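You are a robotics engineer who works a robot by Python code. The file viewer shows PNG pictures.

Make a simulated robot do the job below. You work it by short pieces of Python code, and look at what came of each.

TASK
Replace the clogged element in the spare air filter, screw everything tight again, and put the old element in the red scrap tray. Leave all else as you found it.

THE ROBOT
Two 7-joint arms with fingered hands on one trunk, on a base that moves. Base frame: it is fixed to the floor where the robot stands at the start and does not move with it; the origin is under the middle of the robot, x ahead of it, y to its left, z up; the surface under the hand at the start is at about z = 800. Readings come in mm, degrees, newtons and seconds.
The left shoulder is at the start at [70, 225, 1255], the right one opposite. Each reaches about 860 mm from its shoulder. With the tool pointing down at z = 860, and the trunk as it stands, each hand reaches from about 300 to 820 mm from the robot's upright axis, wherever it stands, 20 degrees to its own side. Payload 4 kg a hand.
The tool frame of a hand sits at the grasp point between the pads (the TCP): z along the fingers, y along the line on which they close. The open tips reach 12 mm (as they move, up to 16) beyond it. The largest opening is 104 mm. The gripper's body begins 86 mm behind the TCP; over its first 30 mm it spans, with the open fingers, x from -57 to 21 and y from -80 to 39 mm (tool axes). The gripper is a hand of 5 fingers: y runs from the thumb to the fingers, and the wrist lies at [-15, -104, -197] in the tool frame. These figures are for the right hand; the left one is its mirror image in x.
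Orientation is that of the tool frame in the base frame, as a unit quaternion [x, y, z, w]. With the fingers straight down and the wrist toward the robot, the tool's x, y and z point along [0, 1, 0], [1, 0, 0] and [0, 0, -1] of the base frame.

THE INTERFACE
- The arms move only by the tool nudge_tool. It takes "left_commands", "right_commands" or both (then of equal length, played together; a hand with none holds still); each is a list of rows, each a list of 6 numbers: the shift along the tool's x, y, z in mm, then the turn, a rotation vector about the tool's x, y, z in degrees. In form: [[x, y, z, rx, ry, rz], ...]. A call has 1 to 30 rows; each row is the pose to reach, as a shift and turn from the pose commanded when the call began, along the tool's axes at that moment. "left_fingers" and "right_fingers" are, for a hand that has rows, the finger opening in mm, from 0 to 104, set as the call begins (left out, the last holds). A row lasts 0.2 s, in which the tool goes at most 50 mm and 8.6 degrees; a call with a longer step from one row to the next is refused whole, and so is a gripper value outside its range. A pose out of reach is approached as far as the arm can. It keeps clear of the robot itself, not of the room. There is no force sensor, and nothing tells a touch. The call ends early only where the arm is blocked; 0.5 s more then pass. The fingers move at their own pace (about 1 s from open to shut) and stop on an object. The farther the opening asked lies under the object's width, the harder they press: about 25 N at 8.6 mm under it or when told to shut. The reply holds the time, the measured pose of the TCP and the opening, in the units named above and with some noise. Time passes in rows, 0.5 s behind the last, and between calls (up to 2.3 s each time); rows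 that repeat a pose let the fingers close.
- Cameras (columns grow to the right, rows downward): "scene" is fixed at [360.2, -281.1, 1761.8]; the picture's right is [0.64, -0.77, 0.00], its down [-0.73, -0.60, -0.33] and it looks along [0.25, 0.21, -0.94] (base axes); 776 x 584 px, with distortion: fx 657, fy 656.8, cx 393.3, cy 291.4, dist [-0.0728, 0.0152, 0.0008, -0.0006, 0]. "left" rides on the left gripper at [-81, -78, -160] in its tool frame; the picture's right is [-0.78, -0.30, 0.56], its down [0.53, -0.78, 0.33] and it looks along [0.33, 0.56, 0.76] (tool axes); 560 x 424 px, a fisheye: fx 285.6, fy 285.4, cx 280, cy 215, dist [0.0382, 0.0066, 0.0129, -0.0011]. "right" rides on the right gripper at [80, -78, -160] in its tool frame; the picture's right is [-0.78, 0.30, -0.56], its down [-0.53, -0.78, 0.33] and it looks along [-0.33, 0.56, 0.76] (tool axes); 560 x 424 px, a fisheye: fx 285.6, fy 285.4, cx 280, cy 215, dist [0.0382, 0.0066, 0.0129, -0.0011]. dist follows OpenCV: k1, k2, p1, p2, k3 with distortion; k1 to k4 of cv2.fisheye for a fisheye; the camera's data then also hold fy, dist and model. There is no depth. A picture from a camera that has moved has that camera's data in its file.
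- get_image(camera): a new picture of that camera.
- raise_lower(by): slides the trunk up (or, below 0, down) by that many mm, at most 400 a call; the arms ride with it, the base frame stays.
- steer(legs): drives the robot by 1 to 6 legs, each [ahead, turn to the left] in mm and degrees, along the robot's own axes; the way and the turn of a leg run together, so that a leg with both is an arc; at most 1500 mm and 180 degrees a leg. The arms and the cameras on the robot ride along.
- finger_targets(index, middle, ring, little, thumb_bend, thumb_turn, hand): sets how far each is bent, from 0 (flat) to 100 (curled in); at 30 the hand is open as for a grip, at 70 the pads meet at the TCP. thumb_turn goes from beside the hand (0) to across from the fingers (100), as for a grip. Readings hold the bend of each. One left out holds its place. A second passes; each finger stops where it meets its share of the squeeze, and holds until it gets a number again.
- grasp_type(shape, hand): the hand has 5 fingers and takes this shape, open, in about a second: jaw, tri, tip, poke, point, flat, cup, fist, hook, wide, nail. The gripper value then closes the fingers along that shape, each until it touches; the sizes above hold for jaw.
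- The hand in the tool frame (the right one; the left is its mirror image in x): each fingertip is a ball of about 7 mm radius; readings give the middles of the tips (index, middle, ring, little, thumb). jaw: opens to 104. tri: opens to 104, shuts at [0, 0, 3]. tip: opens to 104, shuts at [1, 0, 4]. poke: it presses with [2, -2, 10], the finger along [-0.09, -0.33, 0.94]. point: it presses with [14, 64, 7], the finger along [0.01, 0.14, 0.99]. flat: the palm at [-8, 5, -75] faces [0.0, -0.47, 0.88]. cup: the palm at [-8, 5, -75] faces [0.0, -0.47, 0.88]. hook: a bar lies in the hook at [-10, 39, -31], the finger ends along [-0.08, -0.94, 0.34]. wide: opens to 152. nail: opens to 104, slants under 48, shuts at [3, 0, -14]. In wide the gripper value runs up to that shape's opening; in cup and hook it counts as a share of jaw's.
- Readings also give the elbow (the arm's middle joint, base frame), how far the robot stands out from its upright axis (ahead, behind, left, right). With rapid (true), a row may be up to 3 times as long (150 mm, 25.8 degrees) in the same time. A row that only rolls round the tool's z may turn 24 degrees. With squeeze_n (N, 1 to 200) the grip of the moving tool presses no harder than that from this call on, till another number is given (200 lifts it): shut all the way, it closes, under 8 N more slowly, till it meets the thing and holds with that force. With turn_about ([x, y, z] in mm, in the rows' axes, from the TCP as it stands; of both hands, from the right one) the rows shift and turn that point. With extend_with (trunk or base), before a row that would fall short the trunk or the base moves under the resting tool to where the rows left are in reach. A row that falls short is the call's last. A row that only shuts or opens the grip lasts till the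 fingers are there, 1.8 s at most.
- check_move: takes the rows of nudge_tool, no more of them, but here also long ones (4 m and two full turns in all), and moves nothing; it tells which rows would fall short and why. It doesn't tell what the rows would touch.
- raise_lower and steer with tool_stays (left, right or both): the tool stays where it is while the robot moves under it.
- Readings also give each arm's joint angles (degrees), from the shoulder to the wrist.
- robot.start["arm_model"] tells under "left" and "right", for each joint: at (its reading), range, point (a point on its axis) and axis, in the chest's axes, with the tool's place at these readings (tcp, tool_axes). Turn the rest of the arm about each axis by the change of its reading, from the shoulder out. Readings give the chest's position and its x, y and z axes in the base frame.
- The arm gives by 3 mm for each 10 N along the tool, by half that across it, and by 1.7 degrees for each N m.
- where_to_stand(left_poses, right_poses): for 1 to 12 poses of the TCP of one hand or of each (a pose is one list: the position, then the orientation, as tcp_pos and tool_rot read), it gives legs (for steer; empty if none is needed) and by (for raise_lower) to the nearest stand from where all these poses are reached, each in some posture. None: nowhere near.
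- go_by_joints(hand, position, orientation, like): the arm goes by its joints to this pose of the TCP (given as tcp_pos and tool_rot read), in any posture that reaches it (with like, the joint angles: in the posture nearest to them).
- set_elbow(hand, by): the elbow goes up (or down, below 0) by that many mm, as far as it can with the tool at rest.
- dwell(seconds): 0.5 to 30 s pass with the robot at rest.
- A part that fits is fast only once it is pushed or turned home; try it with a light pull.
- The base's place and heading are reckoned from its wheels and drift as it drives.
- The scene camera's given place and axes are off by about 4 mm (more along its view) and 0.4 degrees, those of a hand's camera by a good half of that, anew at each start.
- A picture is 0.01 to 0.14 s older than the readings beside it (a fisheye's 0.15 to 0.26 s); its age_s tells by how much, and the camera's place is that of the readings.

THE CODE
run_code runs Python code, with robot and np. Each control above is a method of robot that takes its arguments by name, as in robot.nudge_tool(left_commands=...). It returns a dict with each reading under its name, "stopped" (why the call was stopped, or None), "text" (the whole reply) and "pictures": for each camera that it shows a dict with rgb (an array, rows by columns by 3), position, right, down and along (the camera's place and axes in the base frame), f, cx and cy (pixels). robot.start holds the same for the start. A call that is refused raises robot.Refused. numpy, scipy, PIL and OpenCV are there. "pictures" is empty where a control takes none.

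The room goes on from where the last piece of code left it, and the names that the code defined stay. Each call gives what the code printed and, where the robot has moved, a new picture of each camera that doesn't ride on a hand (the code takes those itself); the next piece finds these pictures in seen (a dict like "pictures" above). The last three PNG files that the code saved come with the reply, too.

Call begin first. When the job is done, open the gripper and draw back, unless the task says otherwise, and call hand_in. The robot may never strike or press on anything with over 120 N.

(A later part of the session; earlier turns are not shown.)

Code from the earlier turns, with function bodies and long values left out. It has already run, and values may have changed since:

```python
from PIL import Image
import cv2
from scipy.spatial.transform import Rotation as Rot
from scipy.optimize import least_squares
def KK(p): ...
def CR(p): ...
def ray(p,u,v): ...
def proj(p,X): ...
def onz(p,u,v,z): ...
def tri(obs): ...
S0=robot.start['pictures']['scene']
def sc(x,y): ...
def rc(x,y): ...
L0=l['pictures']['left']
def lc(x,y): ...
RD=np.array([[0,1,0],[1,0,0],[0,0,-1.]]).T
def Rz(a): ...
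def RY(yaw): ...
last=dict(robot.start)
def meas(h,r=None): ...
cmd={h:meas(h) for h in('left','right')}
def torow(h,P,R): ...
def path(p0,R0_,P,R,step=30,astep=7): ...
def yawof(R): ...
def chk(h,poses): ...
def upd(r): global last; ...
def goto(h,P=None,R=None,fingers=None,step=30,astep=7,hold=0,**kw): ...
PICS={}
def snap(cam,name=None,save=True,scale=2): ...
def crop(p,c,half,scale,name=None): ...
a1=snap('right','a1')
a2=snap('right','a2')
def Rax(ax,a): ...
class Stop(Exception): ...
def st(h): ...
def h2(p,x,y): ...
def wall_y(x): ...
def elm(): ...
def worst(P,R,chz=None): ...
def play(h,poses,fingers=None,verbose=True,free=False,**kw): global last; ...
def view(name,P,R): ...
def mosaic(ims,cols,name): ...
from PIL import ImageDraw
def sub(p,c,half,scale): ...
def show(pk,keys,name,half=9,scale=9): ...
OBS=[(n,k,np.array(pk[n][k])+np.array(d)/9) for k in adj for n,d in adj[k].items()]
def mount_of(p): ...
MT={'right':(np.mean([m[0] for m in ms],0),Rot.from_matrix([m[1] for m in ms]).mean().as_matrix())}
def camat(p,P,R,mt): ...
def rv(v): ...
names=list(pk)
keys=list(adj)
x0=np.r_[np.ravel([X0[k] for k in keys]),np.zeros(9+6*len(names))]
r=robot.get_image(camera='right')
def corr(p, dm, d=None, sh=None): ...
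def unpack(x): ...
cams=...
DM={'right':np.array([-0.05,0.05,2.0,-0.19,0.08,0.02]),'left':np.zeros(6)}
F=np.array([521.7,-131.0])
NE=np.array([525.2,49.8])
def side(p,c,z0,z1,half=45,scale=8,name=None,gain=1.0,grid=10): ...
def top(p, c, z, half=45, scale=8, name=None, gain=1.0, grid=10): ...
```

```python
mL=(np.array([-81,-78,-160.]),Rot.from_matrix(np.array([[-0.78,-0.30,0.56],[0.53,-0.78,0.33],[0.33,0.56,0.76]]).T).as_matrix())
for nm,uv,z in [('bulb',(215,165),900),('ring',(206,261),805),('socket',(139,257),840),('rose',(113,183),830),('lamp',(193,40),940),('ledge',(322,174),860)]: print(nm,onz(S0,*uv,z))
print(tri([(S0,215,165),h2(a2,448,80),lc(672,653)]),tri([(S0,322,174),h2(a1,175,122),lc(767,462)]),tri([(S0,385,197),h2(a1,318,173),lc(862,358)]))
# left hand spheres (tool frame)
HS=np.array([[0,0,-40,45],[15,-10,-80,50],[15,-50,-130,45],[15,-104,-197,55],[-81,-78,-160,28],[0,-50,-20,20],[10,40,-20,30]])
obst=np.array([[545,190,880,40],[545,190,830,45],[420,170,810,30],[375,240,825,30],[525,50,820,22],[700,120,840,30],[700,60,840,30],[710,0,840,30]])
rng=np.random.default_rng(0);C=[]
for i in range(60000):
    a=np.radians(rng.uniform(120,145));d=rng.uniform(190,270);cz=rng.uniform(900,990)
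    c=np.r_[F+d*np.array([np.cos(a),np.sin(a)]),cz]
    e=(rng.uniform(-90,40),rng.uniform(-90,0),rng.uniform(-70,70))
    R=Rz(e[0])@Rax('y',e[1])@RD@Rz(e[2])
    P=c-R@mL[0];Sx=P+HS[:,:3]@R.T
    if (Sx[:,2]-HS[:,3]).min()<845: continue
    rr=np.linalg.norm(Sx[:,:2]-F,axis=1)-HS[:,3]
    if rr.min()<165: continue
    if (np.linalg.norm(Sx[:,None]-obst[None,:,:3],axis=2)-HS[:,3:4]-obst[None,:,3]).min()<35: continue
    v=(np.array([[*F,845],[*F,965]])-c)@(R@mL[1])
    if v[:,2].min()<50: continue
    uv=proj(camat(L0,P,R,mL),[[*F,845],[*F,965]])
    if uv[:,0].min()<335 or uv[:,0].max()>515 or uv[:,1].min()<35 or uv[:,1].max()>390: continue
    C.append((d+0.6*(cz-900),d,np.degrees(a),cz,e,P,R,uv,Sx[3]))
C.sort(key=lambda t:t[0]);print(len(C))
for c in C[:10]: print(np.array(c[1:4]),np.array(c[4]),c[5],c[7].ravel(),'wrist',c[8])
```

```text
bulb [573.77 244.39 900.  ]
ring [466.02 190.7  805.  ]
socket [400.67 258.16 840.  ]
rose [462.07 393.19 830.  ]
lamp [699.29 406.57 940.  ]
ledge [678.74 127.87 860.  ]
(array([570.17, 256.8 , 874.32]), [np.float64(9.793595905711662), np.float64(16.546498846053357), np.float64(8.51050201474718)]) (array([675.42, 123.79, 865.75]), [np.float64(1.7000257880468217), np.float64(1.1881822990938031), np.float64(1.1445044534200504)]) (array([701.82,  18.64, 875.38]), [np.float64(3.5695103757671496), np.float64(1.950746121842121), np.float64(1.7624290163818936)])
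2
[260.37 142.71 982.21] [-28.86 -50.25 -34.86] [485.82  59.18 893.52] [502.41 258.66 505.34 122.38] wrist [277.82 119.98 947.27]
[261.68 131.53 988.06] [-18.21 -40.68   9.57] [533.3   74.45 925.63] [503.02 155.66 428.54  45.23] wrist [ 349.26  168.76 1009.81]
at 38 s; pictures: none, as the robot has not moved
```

```python
obst=np.array([[572,245,890,40],[572,245,830,45],[466,190,810,30],[400,258,825,30],[525,50,820,22],[700,120,840,30],[700,60,840,30],[710,0,840,30],[720,20,900,20],[740,20,950,20]])
C=[]
N=400000
A=np.radians(rng.uniform(115,150,N));D=rng.uniform(190,270,N);Z=rng.uniform(900,990,N)
E=np.c_[rng.uniform(-90,40,N),rng.uniform(-100,0,N),rng.uniform(-70,70,N)]
Rs_=Rot.from_euler('ZY',E[:,:2],degrees=True).as_matrix()@RD@Rot.from_euler('z',E[:,2:3],degrees=True).as_matrix()
cs=np.c_[F[0]+D*np.cos(A),F[1]+D*np.sin(A),Z];Ps=cs-Rs_@mL[0]
SX=Ps[:,None]+np.einsum('nij,kj->nki',Rs_,HS[:,:3])
ok=((SX[...,2]-HS[:,3]).min(1)>850)&((np.linalg.norm(SX[...,:2]-F,axis=2)-HS[:,3]).min(1)>135)
for i in np.where(ok)[0]:
    R=Rs_[i];P=Ps[i];Sx=SX[i];c=cs[i]
    v=(np.array([[*F,845],[*F,965]])-c)@(R@mL[1])
    if (v[:,2]/np.linalg.norm(v,axis=1)).min()<.62: continue
    if (np.linalg.norm(Sx[:,None]-obst[None,:,:3],axis=2)-HS[:,3:4]-obst[None,:,3]).min()<35: continue
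    uv=proj(camat(L0,P,R,mL),[[*F,845],[*F,965]])
    if uv[:,0].min()<335 or uv[:,0].max()>515 or uv[:,1].min()<35 or uv[:,1].max()>390: continue
    C.append((D[i]+0.6*(Z[i]-900),D[i],np.degrees(A[i]),Z[i],E[i],P,R,uv,Sx[3]))
C.sort(key=lambda t:t[0]);print(len(C))
for c in C[:14]: print(np.array(c[1:4]),np.array(c[4]),c[5],c[7].ravel(),'wrist',c[8])
```

```text
562
[238.55 137.43 903.48] [ -6.5  -62.59  23.73] [539.54  51.33 922.17] [513.38 126.85 381.21  40.3 ] wrist [331.3  131.03 933.69]
[249.32 127.25 900.75] [-16.48 -68.33  29.15] [560.75  45.4  941.64] [514.99 130.16 381.44  62.69] wrist [373.72 167.23 936.76]
[234.54 145.03 933.11] [ -7.45 -50.05  10.79] [518.    44.32 900.74] [497.3  157.48 394.62  38.24] wrist [309.42 106.08 951.06]
[247.96 116.94 911.34] [-33.09 -60.05  20.69] [594.3   27.04 919.48] [496.69 152.28 378.86  61.47] wrist [440.56 187.86 938.13]
[253.47 122.45 905.58] [-19.   -61.45  32.67] [576.51  44.76 925.21] [484.13 108.91 352.63  44.84] wrist [399.39 178.49 949.56]
[250.85 138.45 913.14] [-12.16 -59.83  21.72] [529.28  40.72 921.29] [491.84 154.43 375.01  66.51] wrist [329.1  137.49 941.57]
[244.59 133.33 923.76] [-10.16 -56.15  28.76] [549.42  45.87 923.79] [489.82 123.47 362.36  42.53] wrist [353.49 145.18 963.8 ]
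[206.47 144.7  988.45] [-23.07 -44.46 -30.03] [516.79  37.29 893.16] [511.46 263.34 507.32 101.1 ] wrist [310.48  82.69 965.44]
[251.9  118.86 914.89] [-21.71 -58.95  32.03] [589.82  43.44 925.81] [488.2  107.15 357.51  37.72] wrist [419.69 184.24 958.72]
[257.94 129.61 905.17] [ -8.5  -62.6   37.02] [550.89  56.68 930.13] [479.94  93.28 345.82  40.1 ] wrist [355.26 161.34 955.08]
[255.54 128.08 909.75] [ -8.14 -64.03  40.93] [556.48  52.86 940.37] [480.81  87.66 342.51  42.66] wrist [362.6  160.85 964.83]
[243.5  143.27 932.57] [-16.75 -58.94   1.97] [520.24  38.06 919.2 ] [512.39 216.33 428.59  90.56] wrist [312.91 119.87 932.23]
[261.37 147.03 904.68] [-11.65 -61.25  12.53] [496.5   34.66 909.88] [482.14 183.62 383.36  85.83] wrist [288.57 115.53 918.48]
[261.46 131.16 905.42] [ -0.89 -74.2   46.88] [534.14  61.39 970.05] [498.02  65.55 355.29  46.88] wrist [329.58 150.76 965.83]
at 38 s; pictures: none, as the robot has not moved
```

```python
goto('right',(*F,1000),RY(40),free=True)
r=upd(robot.grasp_type(shape='tri',hand='right'));print(r['right_fingertips'],r['right_opening'],r['right_bend'])
r=upd(robot.grasp_type(shape='fist',hand='left'));print(r['left_fingertips'])
RO=Rz(-16)@Rax('y',-58)@RD@Rz(15)
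cO=np.r_[F+240*np.array([np.cos(np.radians(136)),np.sin(np.radians(136))]),935]
PO=cO-RO@mL[0];print(PO,proj(camat(L0,PO,RO,mL),[[*F,845],[*F,965]]),PO+HS[:,:3]@RO.T)
print(chk('left',[((560,200,1080),RO),(PO+[0,60,80],RO),(PO,RO)]))
```

```text
right t=40.2 pos [ 521.1 -130.2 1001.6] err [-0.6  0.8  1.6] rerr [ 0.21 -0.35 -0.05] yaw 39.9 open 103.9 bend [30.0, 30.0, 30.0, 30.0, 30.0, 97.0] elbow [172.5, -299.8, 1089.2] out [377.0, 507.0]
[[8.1, 57.6, 3.4], [-8.8, 59.4, 3.5], [-25.2, -6.9, -51.9], [-35.6, -8.4, -54.9], [-0.3, -59.4, 1.8]] 102.3 [31.0, 30.0, 93.0, 92.0, 30.0, 97.0]
[[-4.5, -6.3, -54.2], [9.2, -7.6, -52.6], [24.6, -11.7, -56.2], [36.1, -11.1, -60.5], [-20.2, 22.1, -20.2]]
[544.55  40.05 931.89] [[517.99 180.12]
 [409.44  71.76]] [[511.94  49.4  953.08]
 [481.1   76.01 969.38]
 [423.51 103.3  963.11]
 [346.17 140.01 954.38]
 [349.06  35.72 935.  ]
 [507.21  64.22 901.53]
 [549.05  38.04 977.44]]
every row is in reach
left fingertips at the last pose, as now bent (base frame): [[496.0, 50.0, 956.0], [502.0, 63.0, 957.0], [504.0, 79.0, 960.0], [505.0, 90.0, 964.0], [530.0, 17.0, 957.0]]
at 43 s; pictures: scene
```

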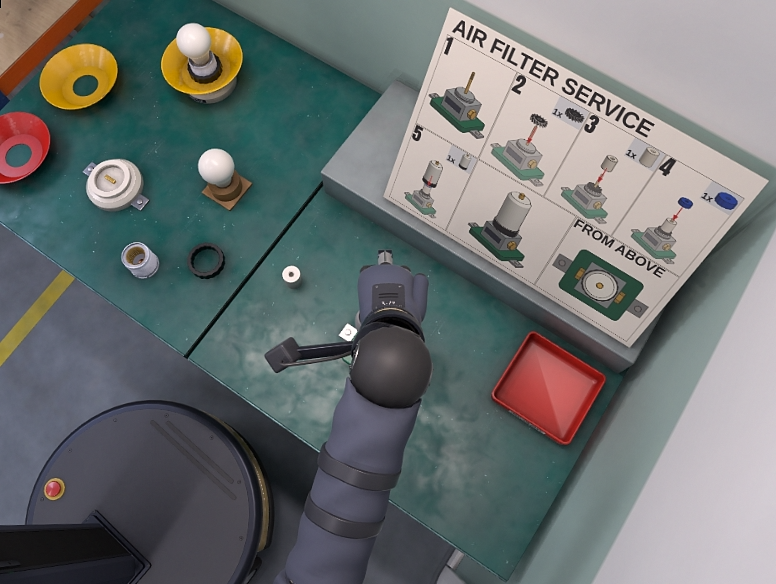

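```python
goto('left',(560,200,1080),RO,free=True)
goto('left',PO+[0,50,70],free=True)
goto('left',PO,step=20,hold=3,free=True)
o1=snap('left','o1')
side(o1,F,820,1020,half=80,scale=5,name='s',gain=1.4)
```

```text
left t=45.3 pos [ 560.4  198.7 1081.7] err [ 0.4 -1.3  1.7] rerr [-0.13 -0.03 -0.13] yaw -42.8 open 0.1 bend [100.0, 100.0, 100.0, 100.0, 86.0, 85.0] elbow [116.7, 466.9, 1025.0] out [407.0, 507.0]
left t=46.9 pos [ 546.1   88.6 1003.8] err [ 1.55 -1.45  1.91] rerr [-0.13 -0.03 -0.13] yaw -42.8 open 0.1 bend [100.0, 100.0, 100.0, 100.0, 86.0, 85.0] elbow [74.0, 333.0, 998.7] out [308.0, 507.0]
left t=50.3 pos [545.2  37.6 931.7] err [ 0.65 -2.45 -0.19] rerr [-0.13 -0.03 -0.13] yaw -42.8 open 0.1 bend [100.0, 100.0, 100.0, 100.0, 86.0, 85.0] elbow [208.8, 405.6, 1033.9] out [347.0, 507.0]
at 50 s; pictures: scene, o1.png, s.png
```

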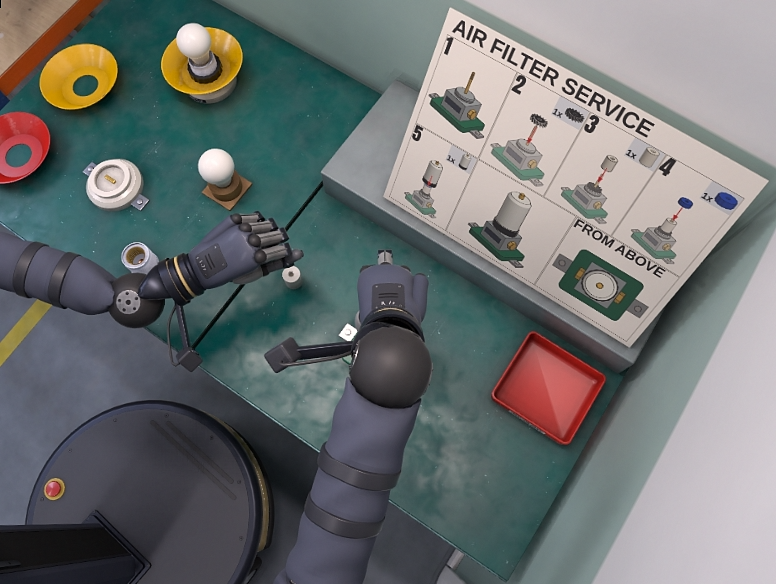

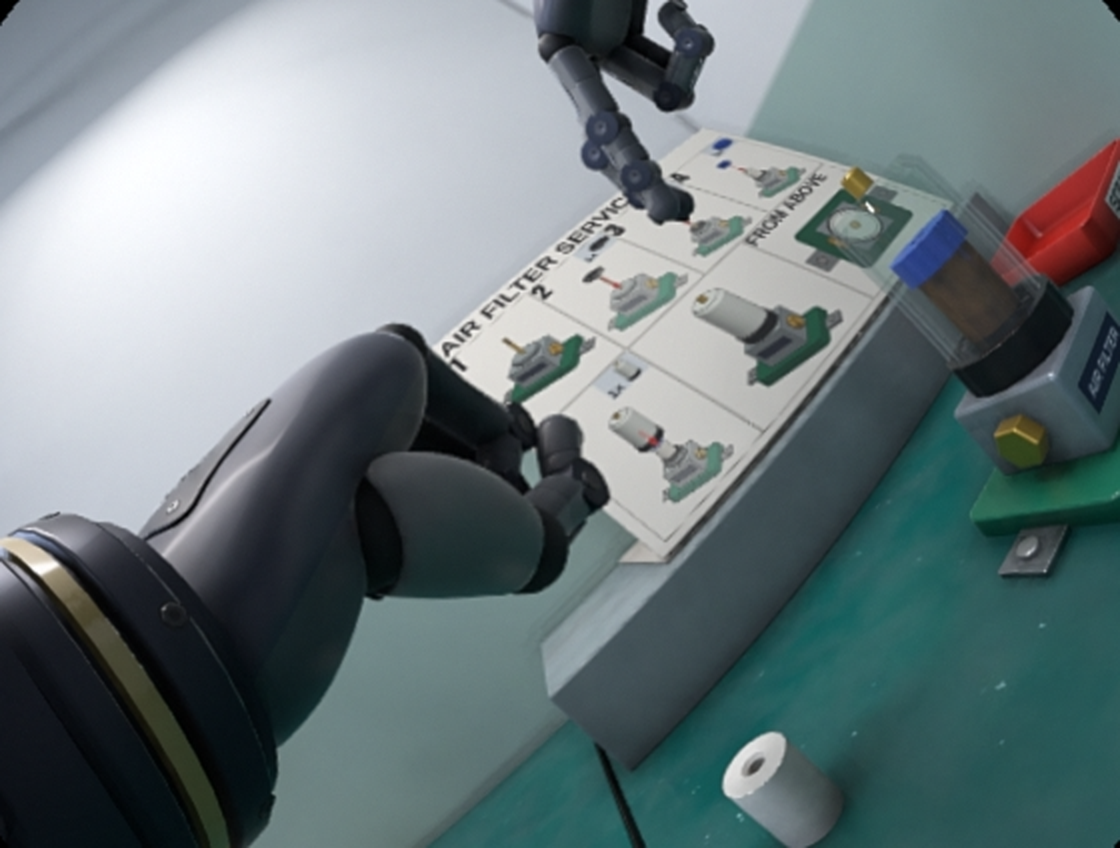

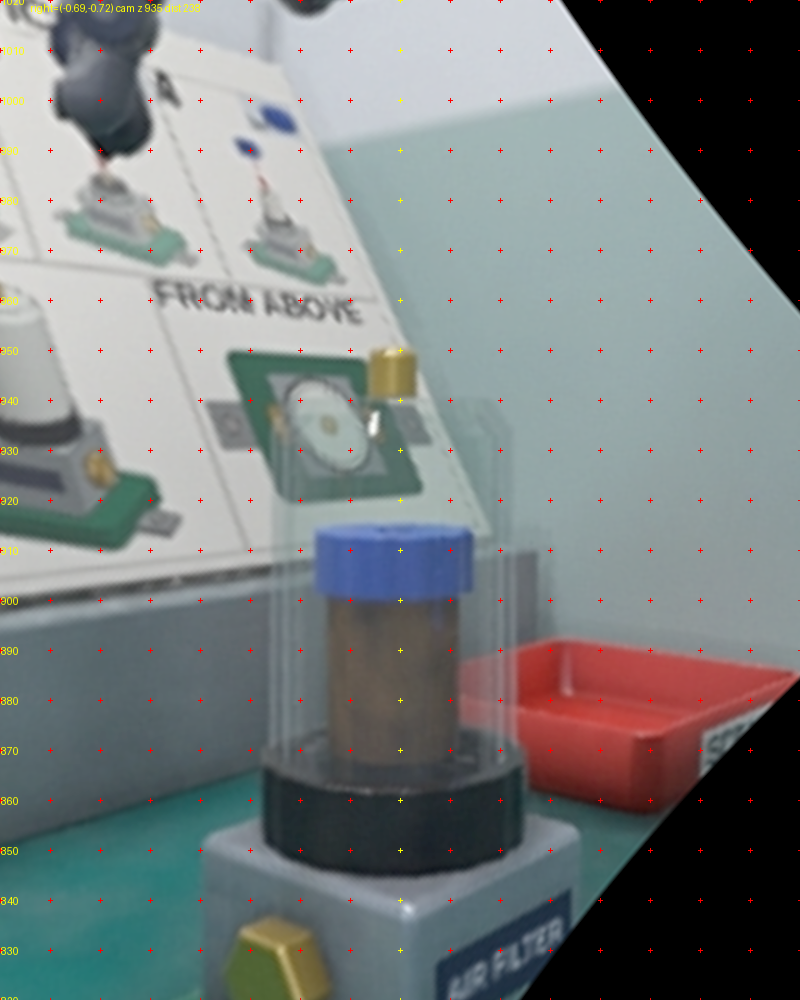

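```python
OFFL=np.array([-0.69*1.3,-0.72*1.3,-3.2])
def obs(name=None):
    p=snap('left',name,save=False);p['position']=p['position']+OFFL;return p
def rcam(name=None):
    p=snap('right',name,save=False);q=corr(p,DM['right'])
    if name:PICS[name]=q
    return q
def tips(): return np.array(last['right_fingertips'])
for op in(70,49,40,32,27,18):
    play('right',[cmd['right']]*3,fingers=op,verbose=False);print(op,last['right_opening'],tips()[[0,1,4]].ravel(),last['right_bend'])
    if op==49: p=obs();Image.fromarray(p['rgb']).resize((1120,848),Image.LANCZOS).save('o.png');snap('right','r')
play('right',[cmd['right']]*4,fingers=75)
```

```text
70 70.2 [  8.5  42.3   3.7  -8.3  41.8   3.6   0.6 -43.1   2.8] [43.0, 43.0, 95.0, 96.0, 43.0, 99.0]
49 48.4 [  7.   32.3   4.1  -8.9  31.    5.   -0.6 -32.3   2.7] [51.0, 51.0, 95.0, 96.0, 51.0, 100.0]
40 38.2 [  8.4  26.9   4.2  -9.4  26.1   4.2  -0.5 -27.9   3.5] [54.0, 55.0, 95.0, 96.0, 55.0, 100.0]
32 31.3 [  7.4  23.1   4.4  -9.3  23.2   3.7  -0.6 -23.7   3.3] [57.0, 57.0, 95.0, 96.0, 58.0, 100.0]
27 26.0 [  9.7  20.9   4.   -9.1  20.9   3.    0.  -22.5   3.4] [59.0, 60.0, 95.0, 96.0, 60.0, 100.0]
18 15.8 [  7.7  13.    4.7  -8.6  14.7   2.6  -0.2 -10.8   1.1] [66.0, 66.0, 96.0, 97.0, 64.0, 100.0]
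right t=58.7 pos [ 521.2 -130.4 1001.5] err [-0.5  0.6  1.5] rerr [ 0.01 -0.26  0.1 ] yaw 40.1 open 74.5 bend [41.0, 42.0, 95.0, 96.0, 42.0, 99.0] elbow [169.5, -298.5, 1088.2] out [347.0, 507.0]
at 59 s; pictures: scene, o.png, r.png
```

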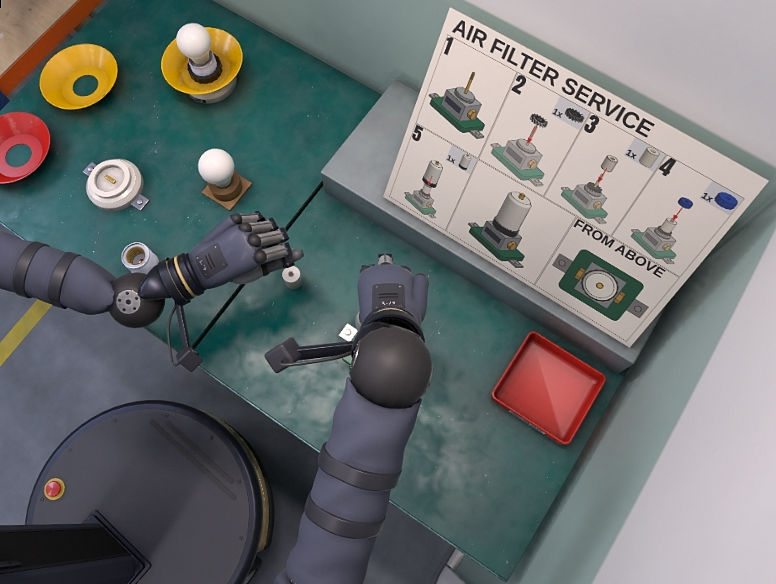

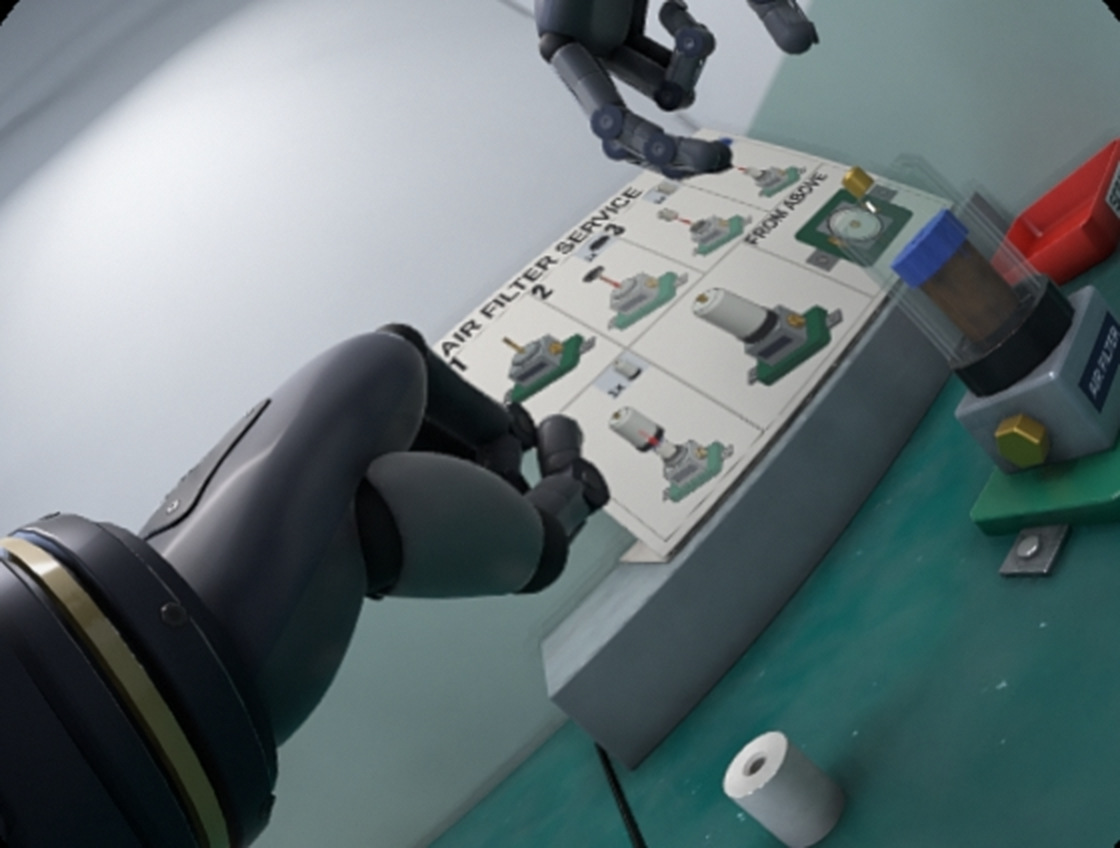

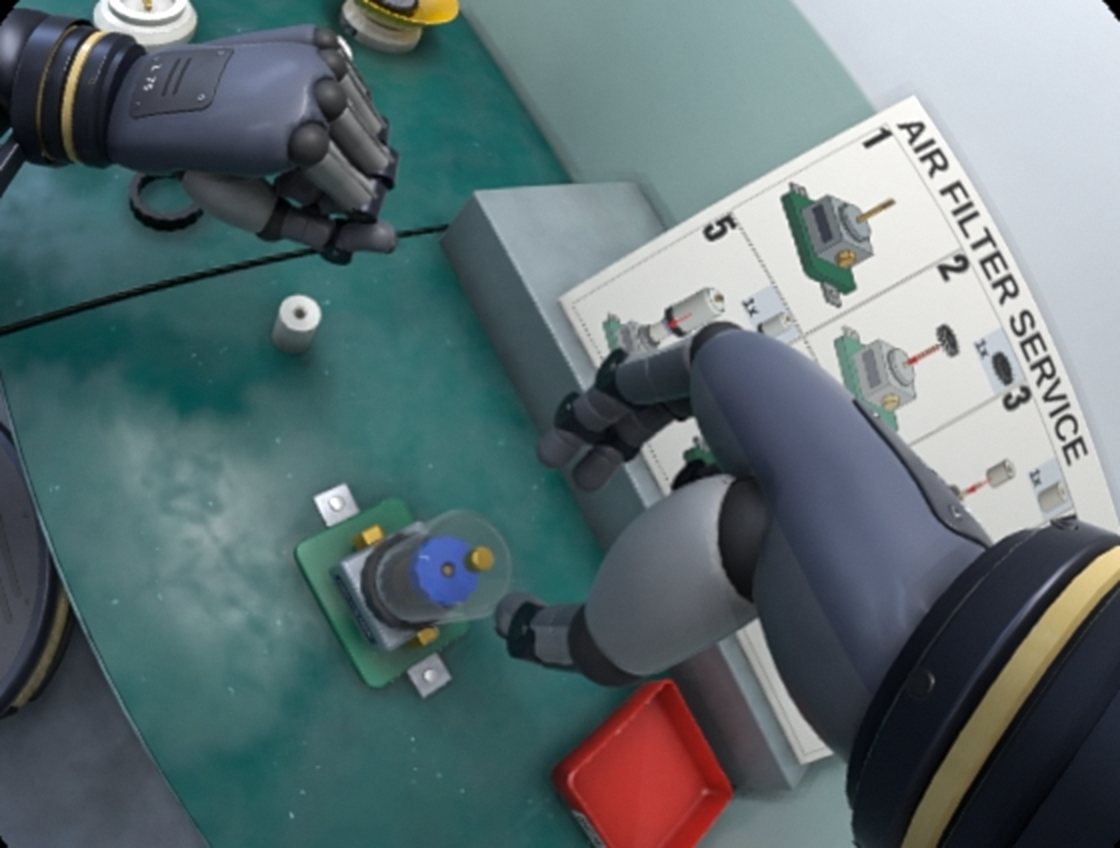

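```python
GC=np.array([-0.2,0.4,0])
def at(c,z,yaw,gc=None):
    R=RY(yaw);return np.array([c[0],c[1],z])-R@(GC if gc is None else gc),R
def arc(c,z0,z1,y0,y1,astep=7,gc=None):
    n=int(np.ceil(abs(y1-y0)/astep));return [at(c,z0+(z1-z0)*t,y0+(y1-y0)*t,gc) for t in np.arange(1,n+1)/n]
def look(name='m',z0=835,z1=975,half=55,scale=6,c=None,gain=1.4):
    o=obs();q=rcam();c=F if c is None else c
    a=side(o,c,z0,z1,half,scale,gain=gain)
    b=sub(q,(262,262),70,6).resize((a.size[1],)*2)
    M=Image.new('RGB',(a.size[0]+b.size[0],a.size[1]));M.paste(a,(0,0));M.paste(b,(a.size[0],0));M.save(name+'.png')
    return o,q
O_ref=obs()
goto('right',*at(F,960,40),free=True)
goto('right',*at(F,921,40),step=10,hold=2,free=True)
o,q=look()
```

```text
right t=59.5 pos [ 521.6 -131.4  959.2] err [ 0.33 -0.3  -0.8 ] rerr [ 0.16 -0.2   0.2 ] yaw 40.2 open 74.5 bend [41.0, 41.0, 95.0, 96.0, 42.0, 99.0] elbow [162.9, -295.2, 1082.2] out [347.0, 501.0]
right t=60.8 pos [ 520.7 -131.1  920.4] err [-0.57  0.   -0.6 ] rerr [ 0.16 -0.2   0.2 ] yaw 40.2 open 74.5 bend [41.0, 41.0, 95.0, 96.0, 42.0, 99.0] elbow [150.7, -285.9, 1072.9] out [347.0, 493.0]
at 61 s; pictures: scene, m.png
```

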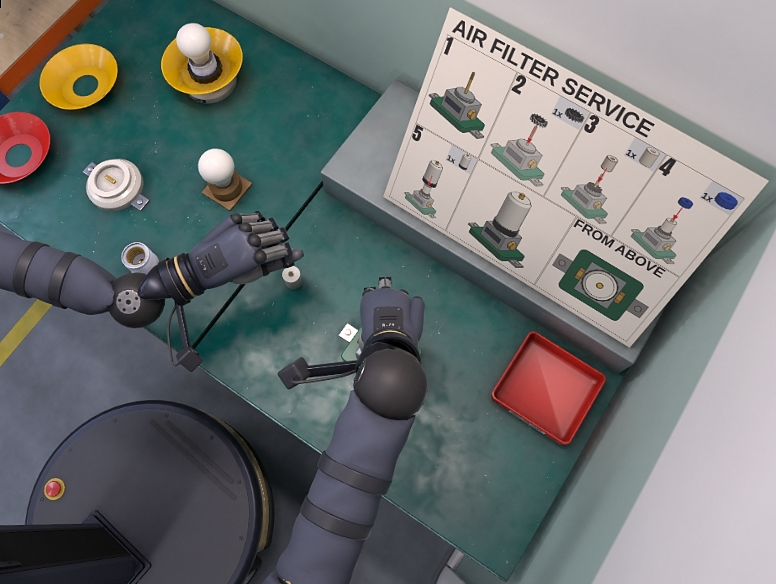

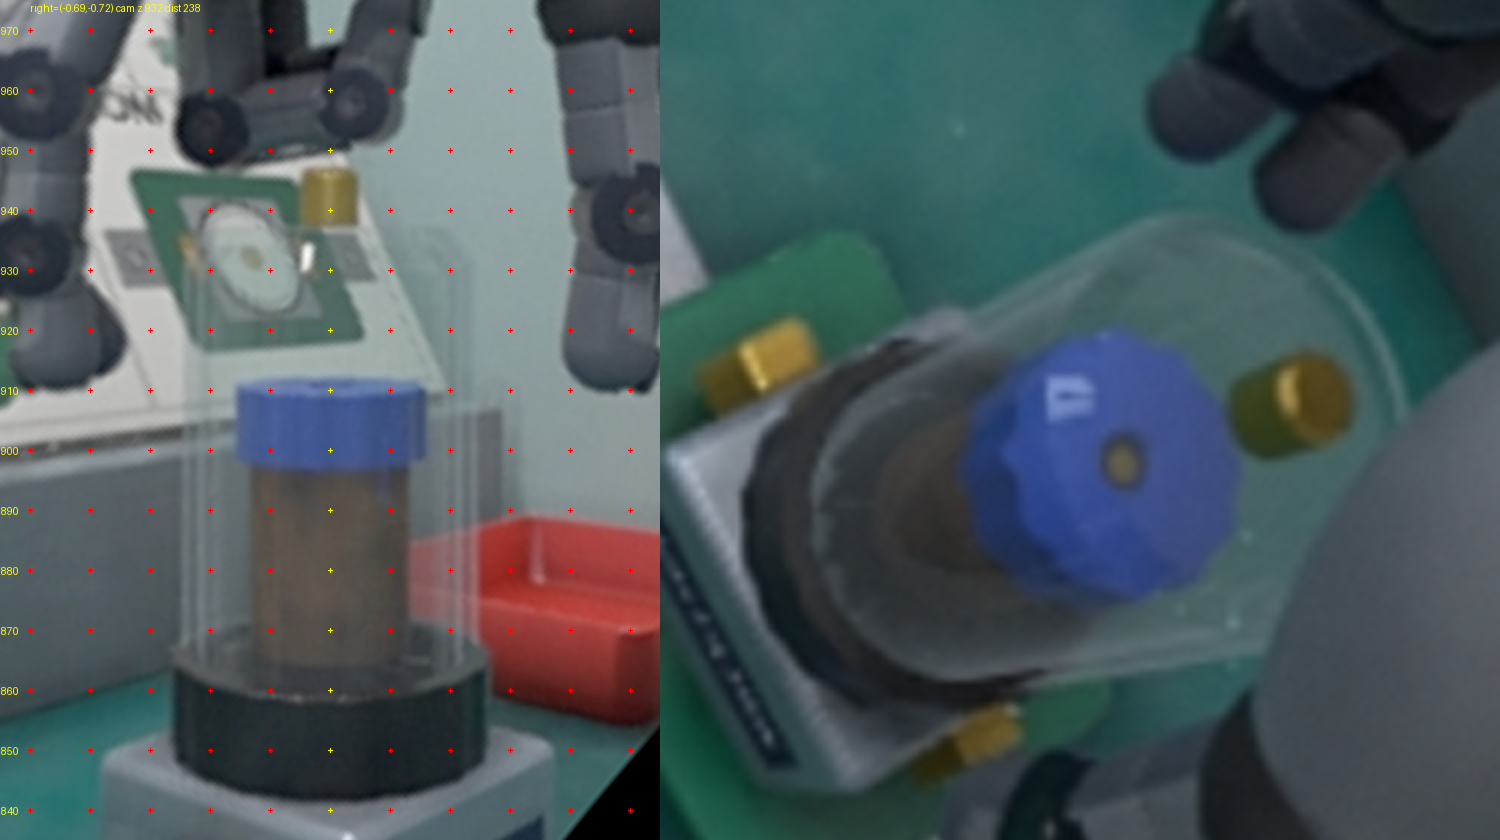

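```python
def grip(op,n=5,**kw):
    play('right',[cmd['right']]*n,fingers=op,verbose=False,**kw);st('right');print('  tips',tips()[[0,1,4]].ravel())
play('right',arc(F,921,921,40,0,8),free=True)
grip(0,6,squeeze_n=25)
o,q=look('m0')
for a,b in((0,10),(10,20),(20,40)):
    play('right',arc(F,921,921,a,b,4)+[at(F,921,b)]);print('  tips',tips()[[0,1,4]].ravel())
o,q=look('m1')
```

```text
right t=62.2 pos [ 520.8 -130.7  921.1] err [-0.5  0.1  0.1] rerr [ 0.08 -0.41  0.  ] yaw -0.0 open 74.5 bend [41.0, 41.0, 95.0, 96.0, 42.0, 99.0] elbow [131.9, -231.0, 1034.0] out [348.0, 436.0]
right t=64.9 pos [ 521.1 -130.4  921. ] err [-0.2  0.4  0. ] rerr [ 0.   -0.16  0.  ] yaw 0.0 open 38.4 bend [55.0, 54.0, 100.0, 100.0, 55.0, 100.0] elbow [130.0, -234.5, 1034.5] out [347.0, 436.0]
  tips [  8.   26.4   3.4  -9.3  28.2   3.6  -0.1 -28.6   2.9]
right t=66.2 pos [ 522.  -132.8  920.4] err [ 0.73 -1.93 -0.6 ] rerr [-0.32 -0.03 -0.92] yaw 9.1 open 37.0 bend [55.0, 55.0, 100.0, 100.0, 55.0, 99.0] elbow [133.0, -250.4, 1046.2] out [347.0, 456.0]
  tips [  8.   26.4   3.4  -9.2  25.5   3.9   3.8 -27.1   3.5]
right t=67.2 pos [ 520.2 -130.2  921.2] err [-1.06  0.75  0.2 ] rerr [ 0.16  0.03 -0.21] yaw 19.8 open 36.6 bend [56.0, 54.0, 100.0, 100.0, 58.0, 100.0] elbow [136.8, -267.0, 1054.3] out [347.0, 475.0]
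  tips [ 10.6  25.6   3.3  -8.   27.5   3.8  -3.1 -27.6   1.9]
right t=68.8 pos [ 521.1 -132.1  921.2] err [-0.17 -1.    0.2 ] rerr [ 0.26 -0.25 -0.16] yaw 39.8 open 36.1 bend [55.0, 54.0, 100.0, 100.0, 58.0, 100.0] elbow [150.7, -291.1, 1076.1] out [348.0, 497.0]
  tips [  8.6  26.    3.5  -8.   27.5   3.8  -1.1 -27.9   3.5]
at 69 s; pictures: scene, m0.png, m1.png
```

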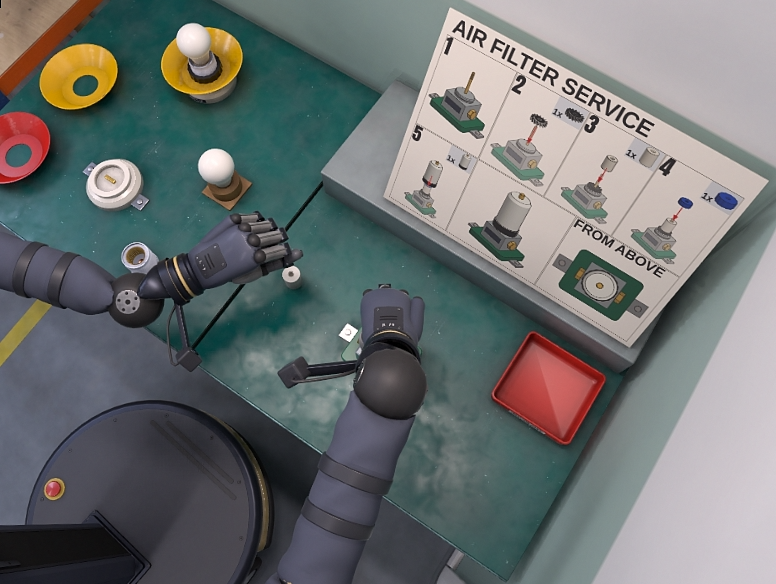

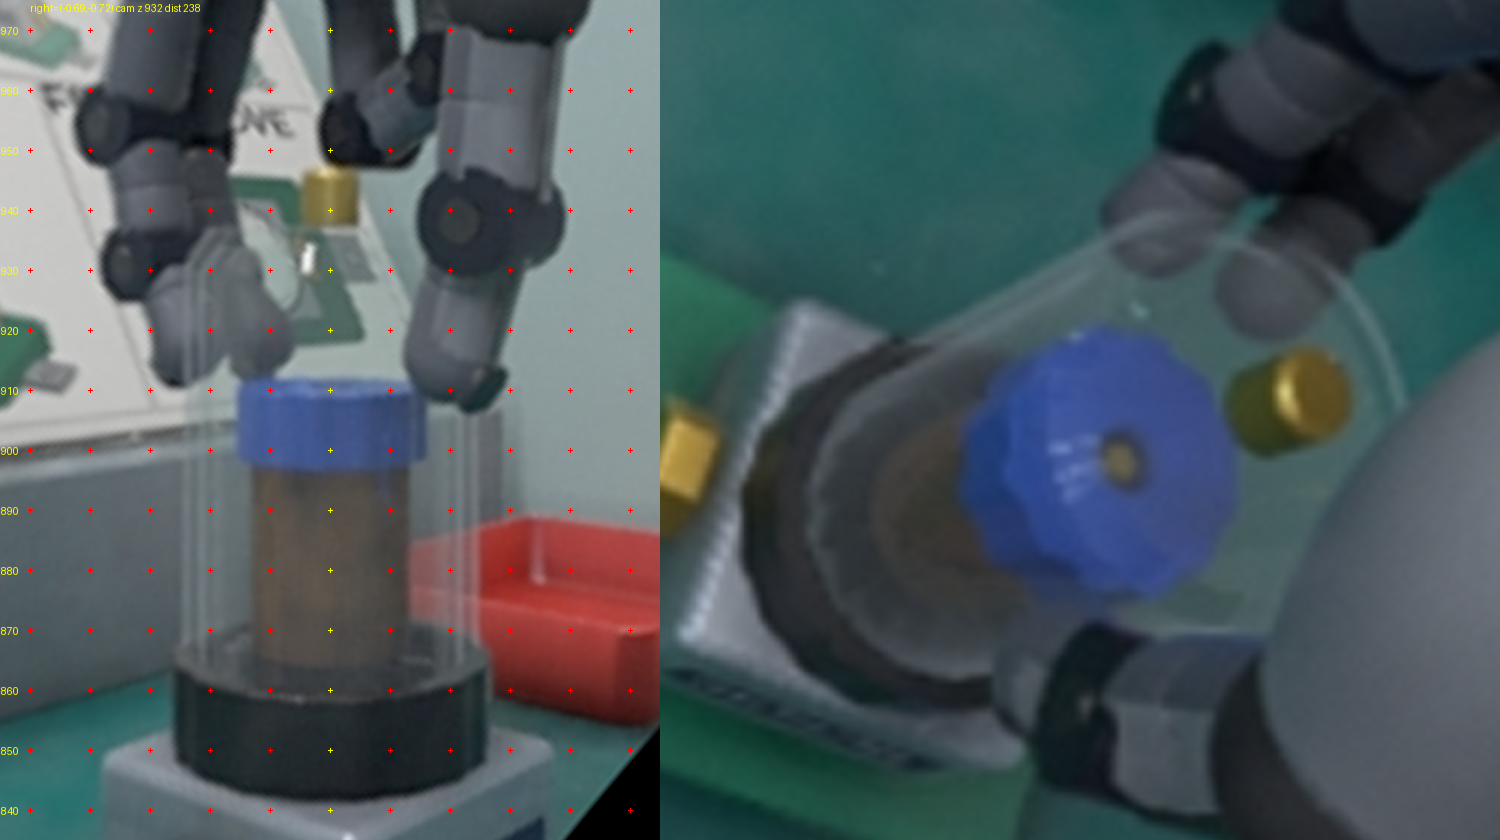

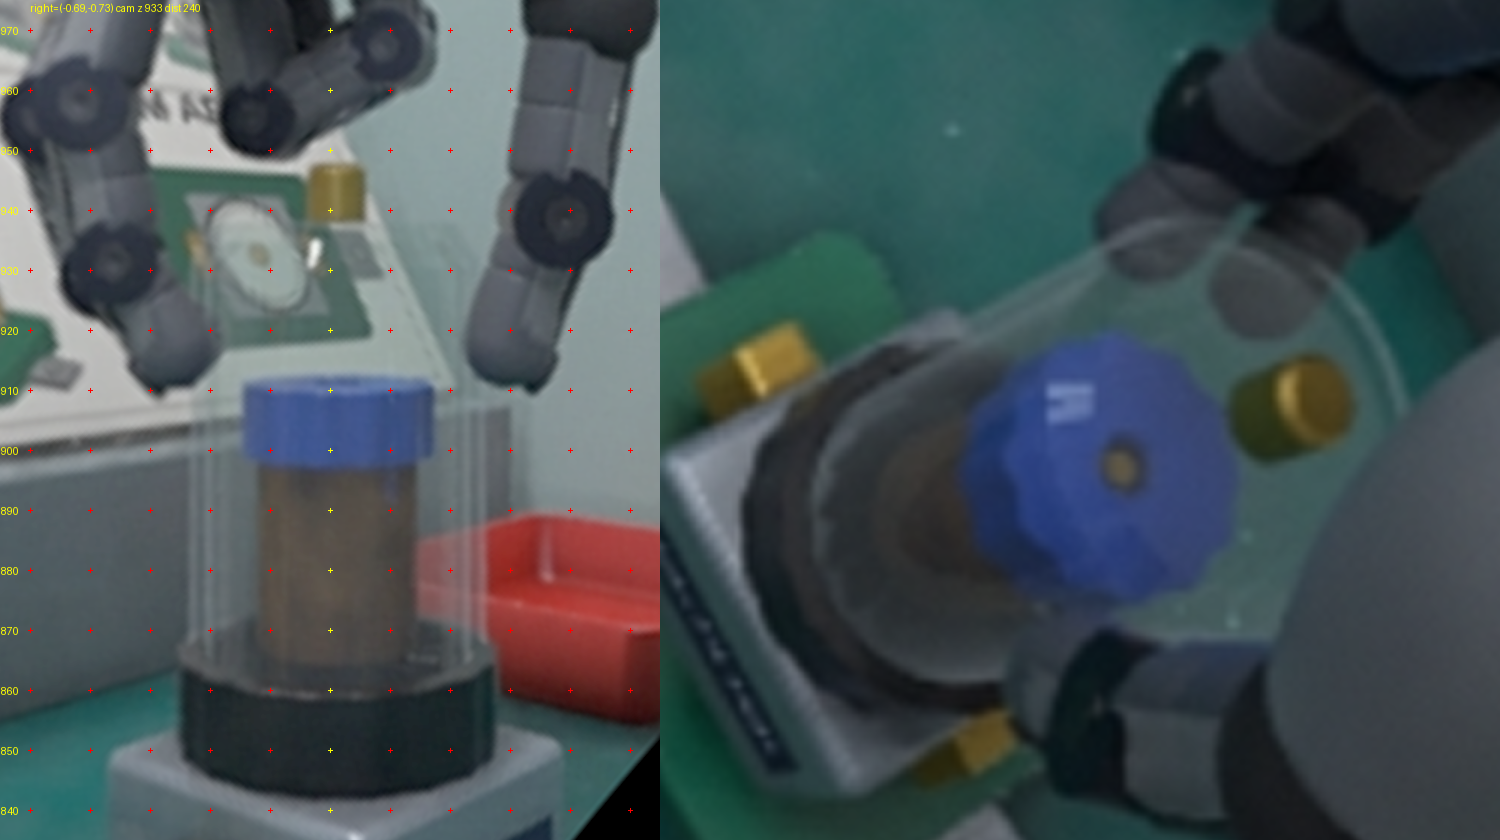

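```python
def gray(a): return cv2.GaussianBlur(cv2.cvtColor(a,cv2.COLOR_RGB2GRAY).astype(np.float32),(0,0),0.8)
def reg(ref,p):
    # pixel shift of fixed head / base region
    u,v=proj(ref,[*F,822])[0].astype(int)
    x0,x1,y0,y1=486,552,205,292
    T=gray(ref['rgb'])[y0:y1,x0:x1];W=np.array([[1,0,x0],[0,1,y0]],np.float32)
    cc,W=cv2.findTransformECC(T,gray(p['rgb']),W,cv2.MOTION_TRANSLATION,(3,60,1e-5),None,1)
    return W[:,2]-[x0,y0],cc
def obs(name=None):
    p=snap('left',None);sh,cc=reg(O_ref,p)
    q=dict(O_ref);q['rgb']=cv2.warpAffine(p['rgb'],np.array([[1,0,sh[0]],[0,1,sh[1]]],float),(560,424),flags=cv2.INTER_CUBIC|cv2.WARP_INVERSE_MAP)
    if np.abs(sh).max()>1 or cc<.9: print('  obs shift',sh,cc)
    if name:PICS[name]=q
    return q
def strip(p,x0,x1,z0,z1,dz=.1,c=None):
    c=F if c is None else c
    d=c-p['position'][:2];d/=np.linalg.norm(d);rt=np.array([d[1],-d[0],0])
    xs=np.arange(x0,x1+1e-6,.25);zs=np.arange(z0,z1+1e-6,dz)
    X=np.r_[c,0][None,None]+xs[None,:,None]*rt+zs[:,None,None]*np.array([0,0,1.])
    uv=proj(p,X.reshape(-1,3)).reshape(len(zs),len(xs),2).astype(np.float32)
    return xs,zs,cv2.remap(p['rgb'].astype(np.float32),uv[...,0],uv[...,1],cv2.INTER_CUBIC)
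def drain(p):
    xs,zs,a=strip(p,-2,2,928,968);g=(a[...,0]-a[...,2]).mean(1)
    m=g>0.5*g.max();i=np.where(m)[0];return round(zs[i[0]],2),round(zs[i[-1]],2)
print('ref',drain(O_ref),'now',drain(obs()))
play('right',arc(F,921,922,40,120,6)+[at(F,922,120)])
grip(72,4)
print(drain(obs()))
play('right',arc(F,922,922,120,0,8),free=True)
o,q=look();print(drain(o))
```

```text
ref (np.float64(937.9), np.float64(947.2)) now (np.float64(937.7), np.float64(946.7))
right t=72.2 pos [ 521.  -132.5  921. ] err [-0.73 -1.05 -1.  ] rerr [ 0.36 -0.02  0.27] yaw 120.3 open 36.7 bend [55.0, 55.0, 100.0, 100.0, 55.0, 100.0] elbow [277.6, -251.2, 1133.8] out [347.0, 460.0]
right t=74.0 pos [ 522.4 -132.2  921. ] err [ 0.67 -0.75 -1.  ] rerr [ 0.28 -0.16  0.27] yaw 120.3 open 72.5 bend [42.0, 43.0, 95.0, 96.0, 43.0, 99.0] elbow [278.3, -251.7, 1133.6] out [348.0, 459.0]
  tips [  9.3  42.3   4.4  -9.9  42.2   4.2  -0.1 -44.4   2.6]
Traceback (most recent call last):
  File "code25", line 29, in <module>
    print(drain(obs()))
          ~~~~~^^^^^^^
  File "code25", line 25, in drain
    m=g>0.5*g.max();i=np.where(m)[0];return round(zs[i[0]],2),round(zs[i[-1]],2)
                                                     ~^^^
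IndexError: index 0 is out of bounds for axis 0 with size 0
at 74 s; pictures: scene
```

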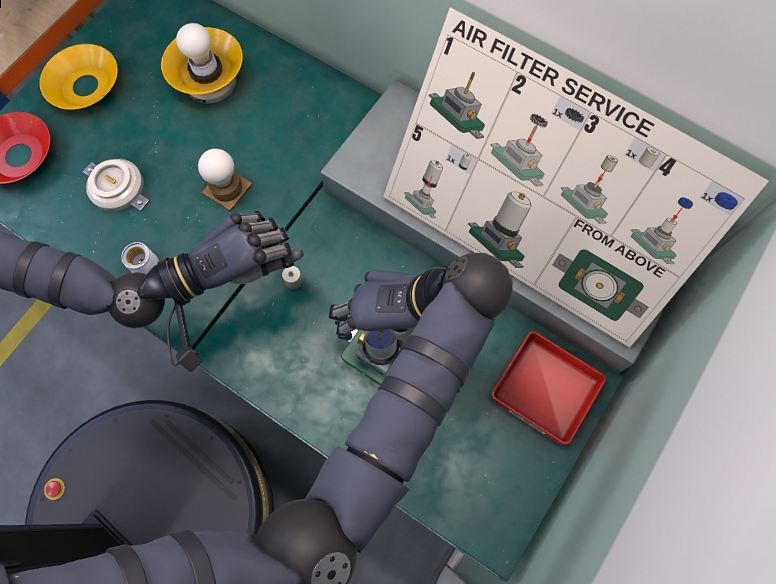

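```python
def drain(p):
    xs,zs,a=strip(p,-2,2,928,968);g=(a[...,0]-a[...,2]).mean(1)
    if g.max()<20: return None
    m=g>0.5*g.max();i=np.where(m)[0];return round(float(zs[i[0]]),2),round(float(zs[i[-1]]),2)
play('right',arc(F,922,922,120,0,8),free=True)
o,q=look();print(drain(o))
```

```text
right t=77.4 pos [ 522.2 -130.4  921.1] err [ 0.9  0.4 -0.9] rerr [ 0.16 -0.32 -0.32] yaw -0.3 open 72.4 bend [42.0, 43.0, 95.0, 96.0, 43.0, 99.0] elbow [129.5, -241.6, 1035.8] out [348.0, 447.0]
(938.4, 947.8)
at 77 s; pictures: scene, m.png
```

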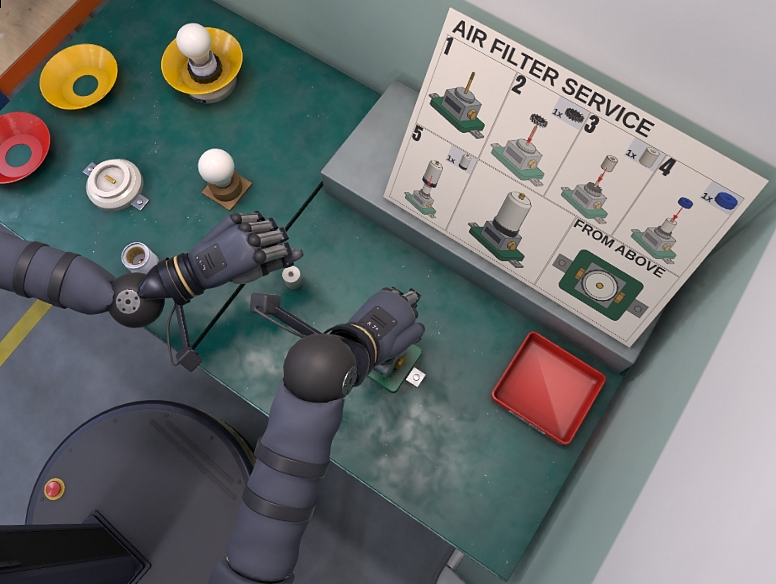

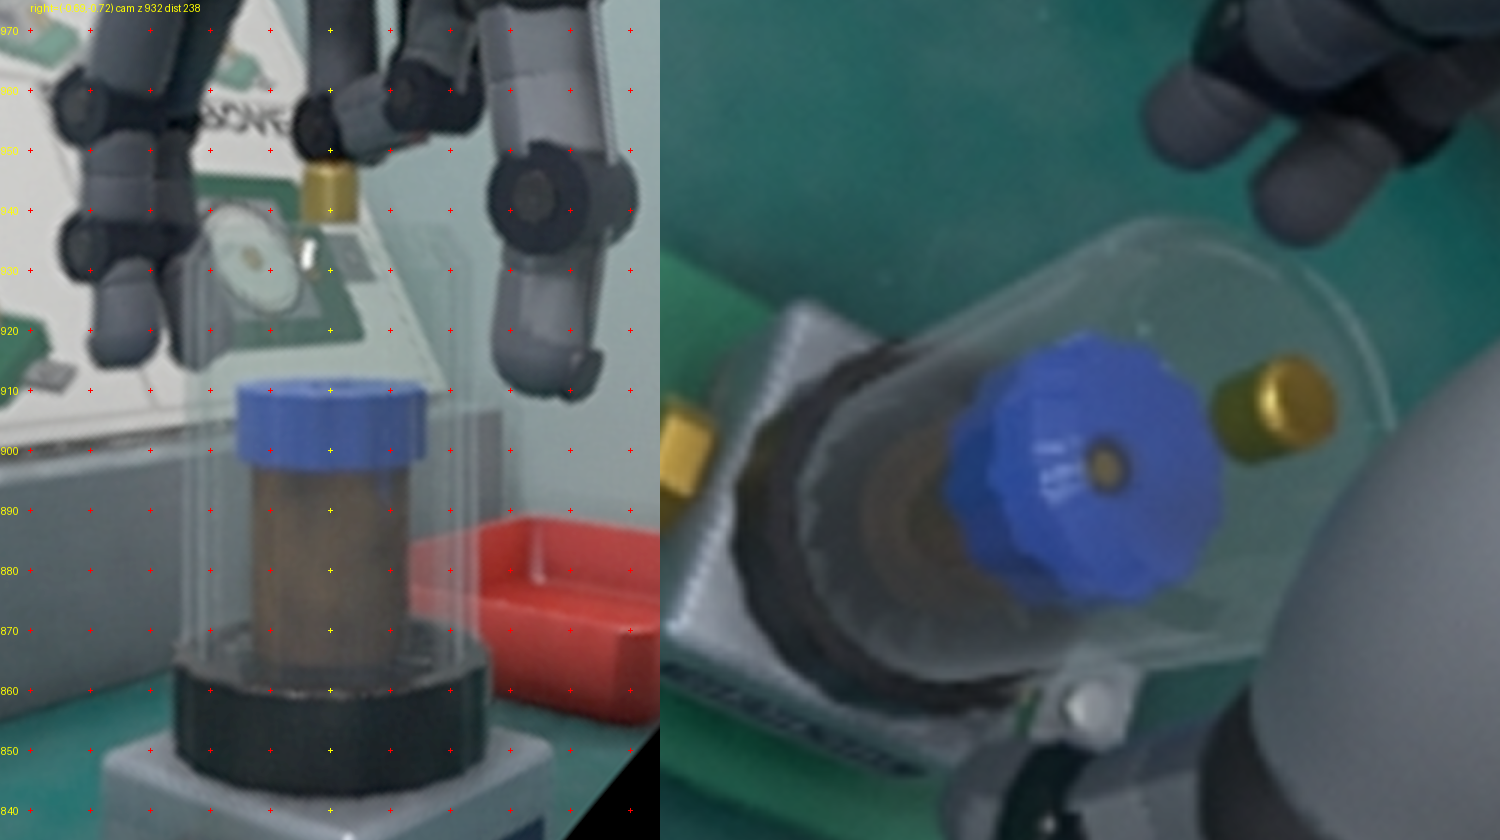

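```python
def ring(p):
    xs,zs,a=strip(p,-10,10,836,862);g=a.mean(2).mean(1)
    lo=np.percentile(g,10);hi=g[:20].mean()
    # first fall to dark from below
    dk=np.where(g<lo+0.35*(np.median(g[:45])-lo))[0]
    return round(float(zs[dk[0]]),2)
print('ref',ring(O_ref),'now',ring(o))
RING0=ring(O_ref);turned=120
def unstroke(z,rise=1.0,pull=2.5,sq=20,y0=0,y1=120,op=72,m=ring):
    global turned
    play('right',[at(F,z,y0)]*2,verbose=False)
    play('right',[at(F,z,y0)]*5,fingers=0,squeeze_n=sq,verbose=False)
    play('right',arc(F,z,z+rise,y0,y1,7)+[at(F,z+rise,y1)]*2,verbose=False);turned+=y1-y0
    st('right');h1=m(obs())
    play('right',[at(F,z+rise+pull,y1)]*3,verbose=False);h2_=m(obs())
    print('turned',turned,'h',h1,'pulled',h2_)
    if h2_-h1>0.5*pull: print('FREE');return True
    play('right',[at(F,z+rise,y1)]*2,verbose=False)
    play('right',[at(F,z+rise,y1)]*4,fingers=op,verbose=False)
    play('right',arc(F,z+rise,z+rise,y1,y0,8),verbose=False,free=True)
    return False
z=922
for i in range(3):
    fr=unstroke(z);z+=0.8
    if fr:break
o,q=look();print(drain(o),ring(o))
```

```text
ref 841.5 now 841.9
right t=84.6 pos [ 520.7 -133.1  923.3] err [-1.03 -1.65  0.3 ] rerr [ 0.14 -0.08 -0.2 ] yaw 119.8 open 37.7 bend [56.0, 55.0, 100.0, 100.0, 55.0, 100.0] elbow [278.7, -254.6, 1135.2] out [347.0, 464.0]
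turned 240 h 841.9 pulled 842.0
right t=98.3 pos [ 520.9 -131.3  922. ] err [-0.83  0.15 -1.8 ] rerr [ 0.39 -0.13  0.38] yaw 120.4 open 37.0 bend [56.0, 55.0, 100.0, 100.0, 55.0, 100.0] elbow [277.7, -256.4, 1136.0] out [347.0, 465.0]
turned 360 h 841.5 pulled 841.5
right t=112.3 pos [ 520.3 -131.8  924.5] err [-1.43 -0.35 -0.1 ] rerr [ 0.17 -0.19  0.38] yaw 120.4 open 37.3 bend [56.0, 55.0, 100.0, 100.0, 55.0, 100.0] elbow [279.4, -257.8, 1144.0] out [347.0, 468.0]
turned 480 h 842.3 pulled 842.1
(940.4, 949.9) 841.8
at 119 s; pictures: scene, m.png
```

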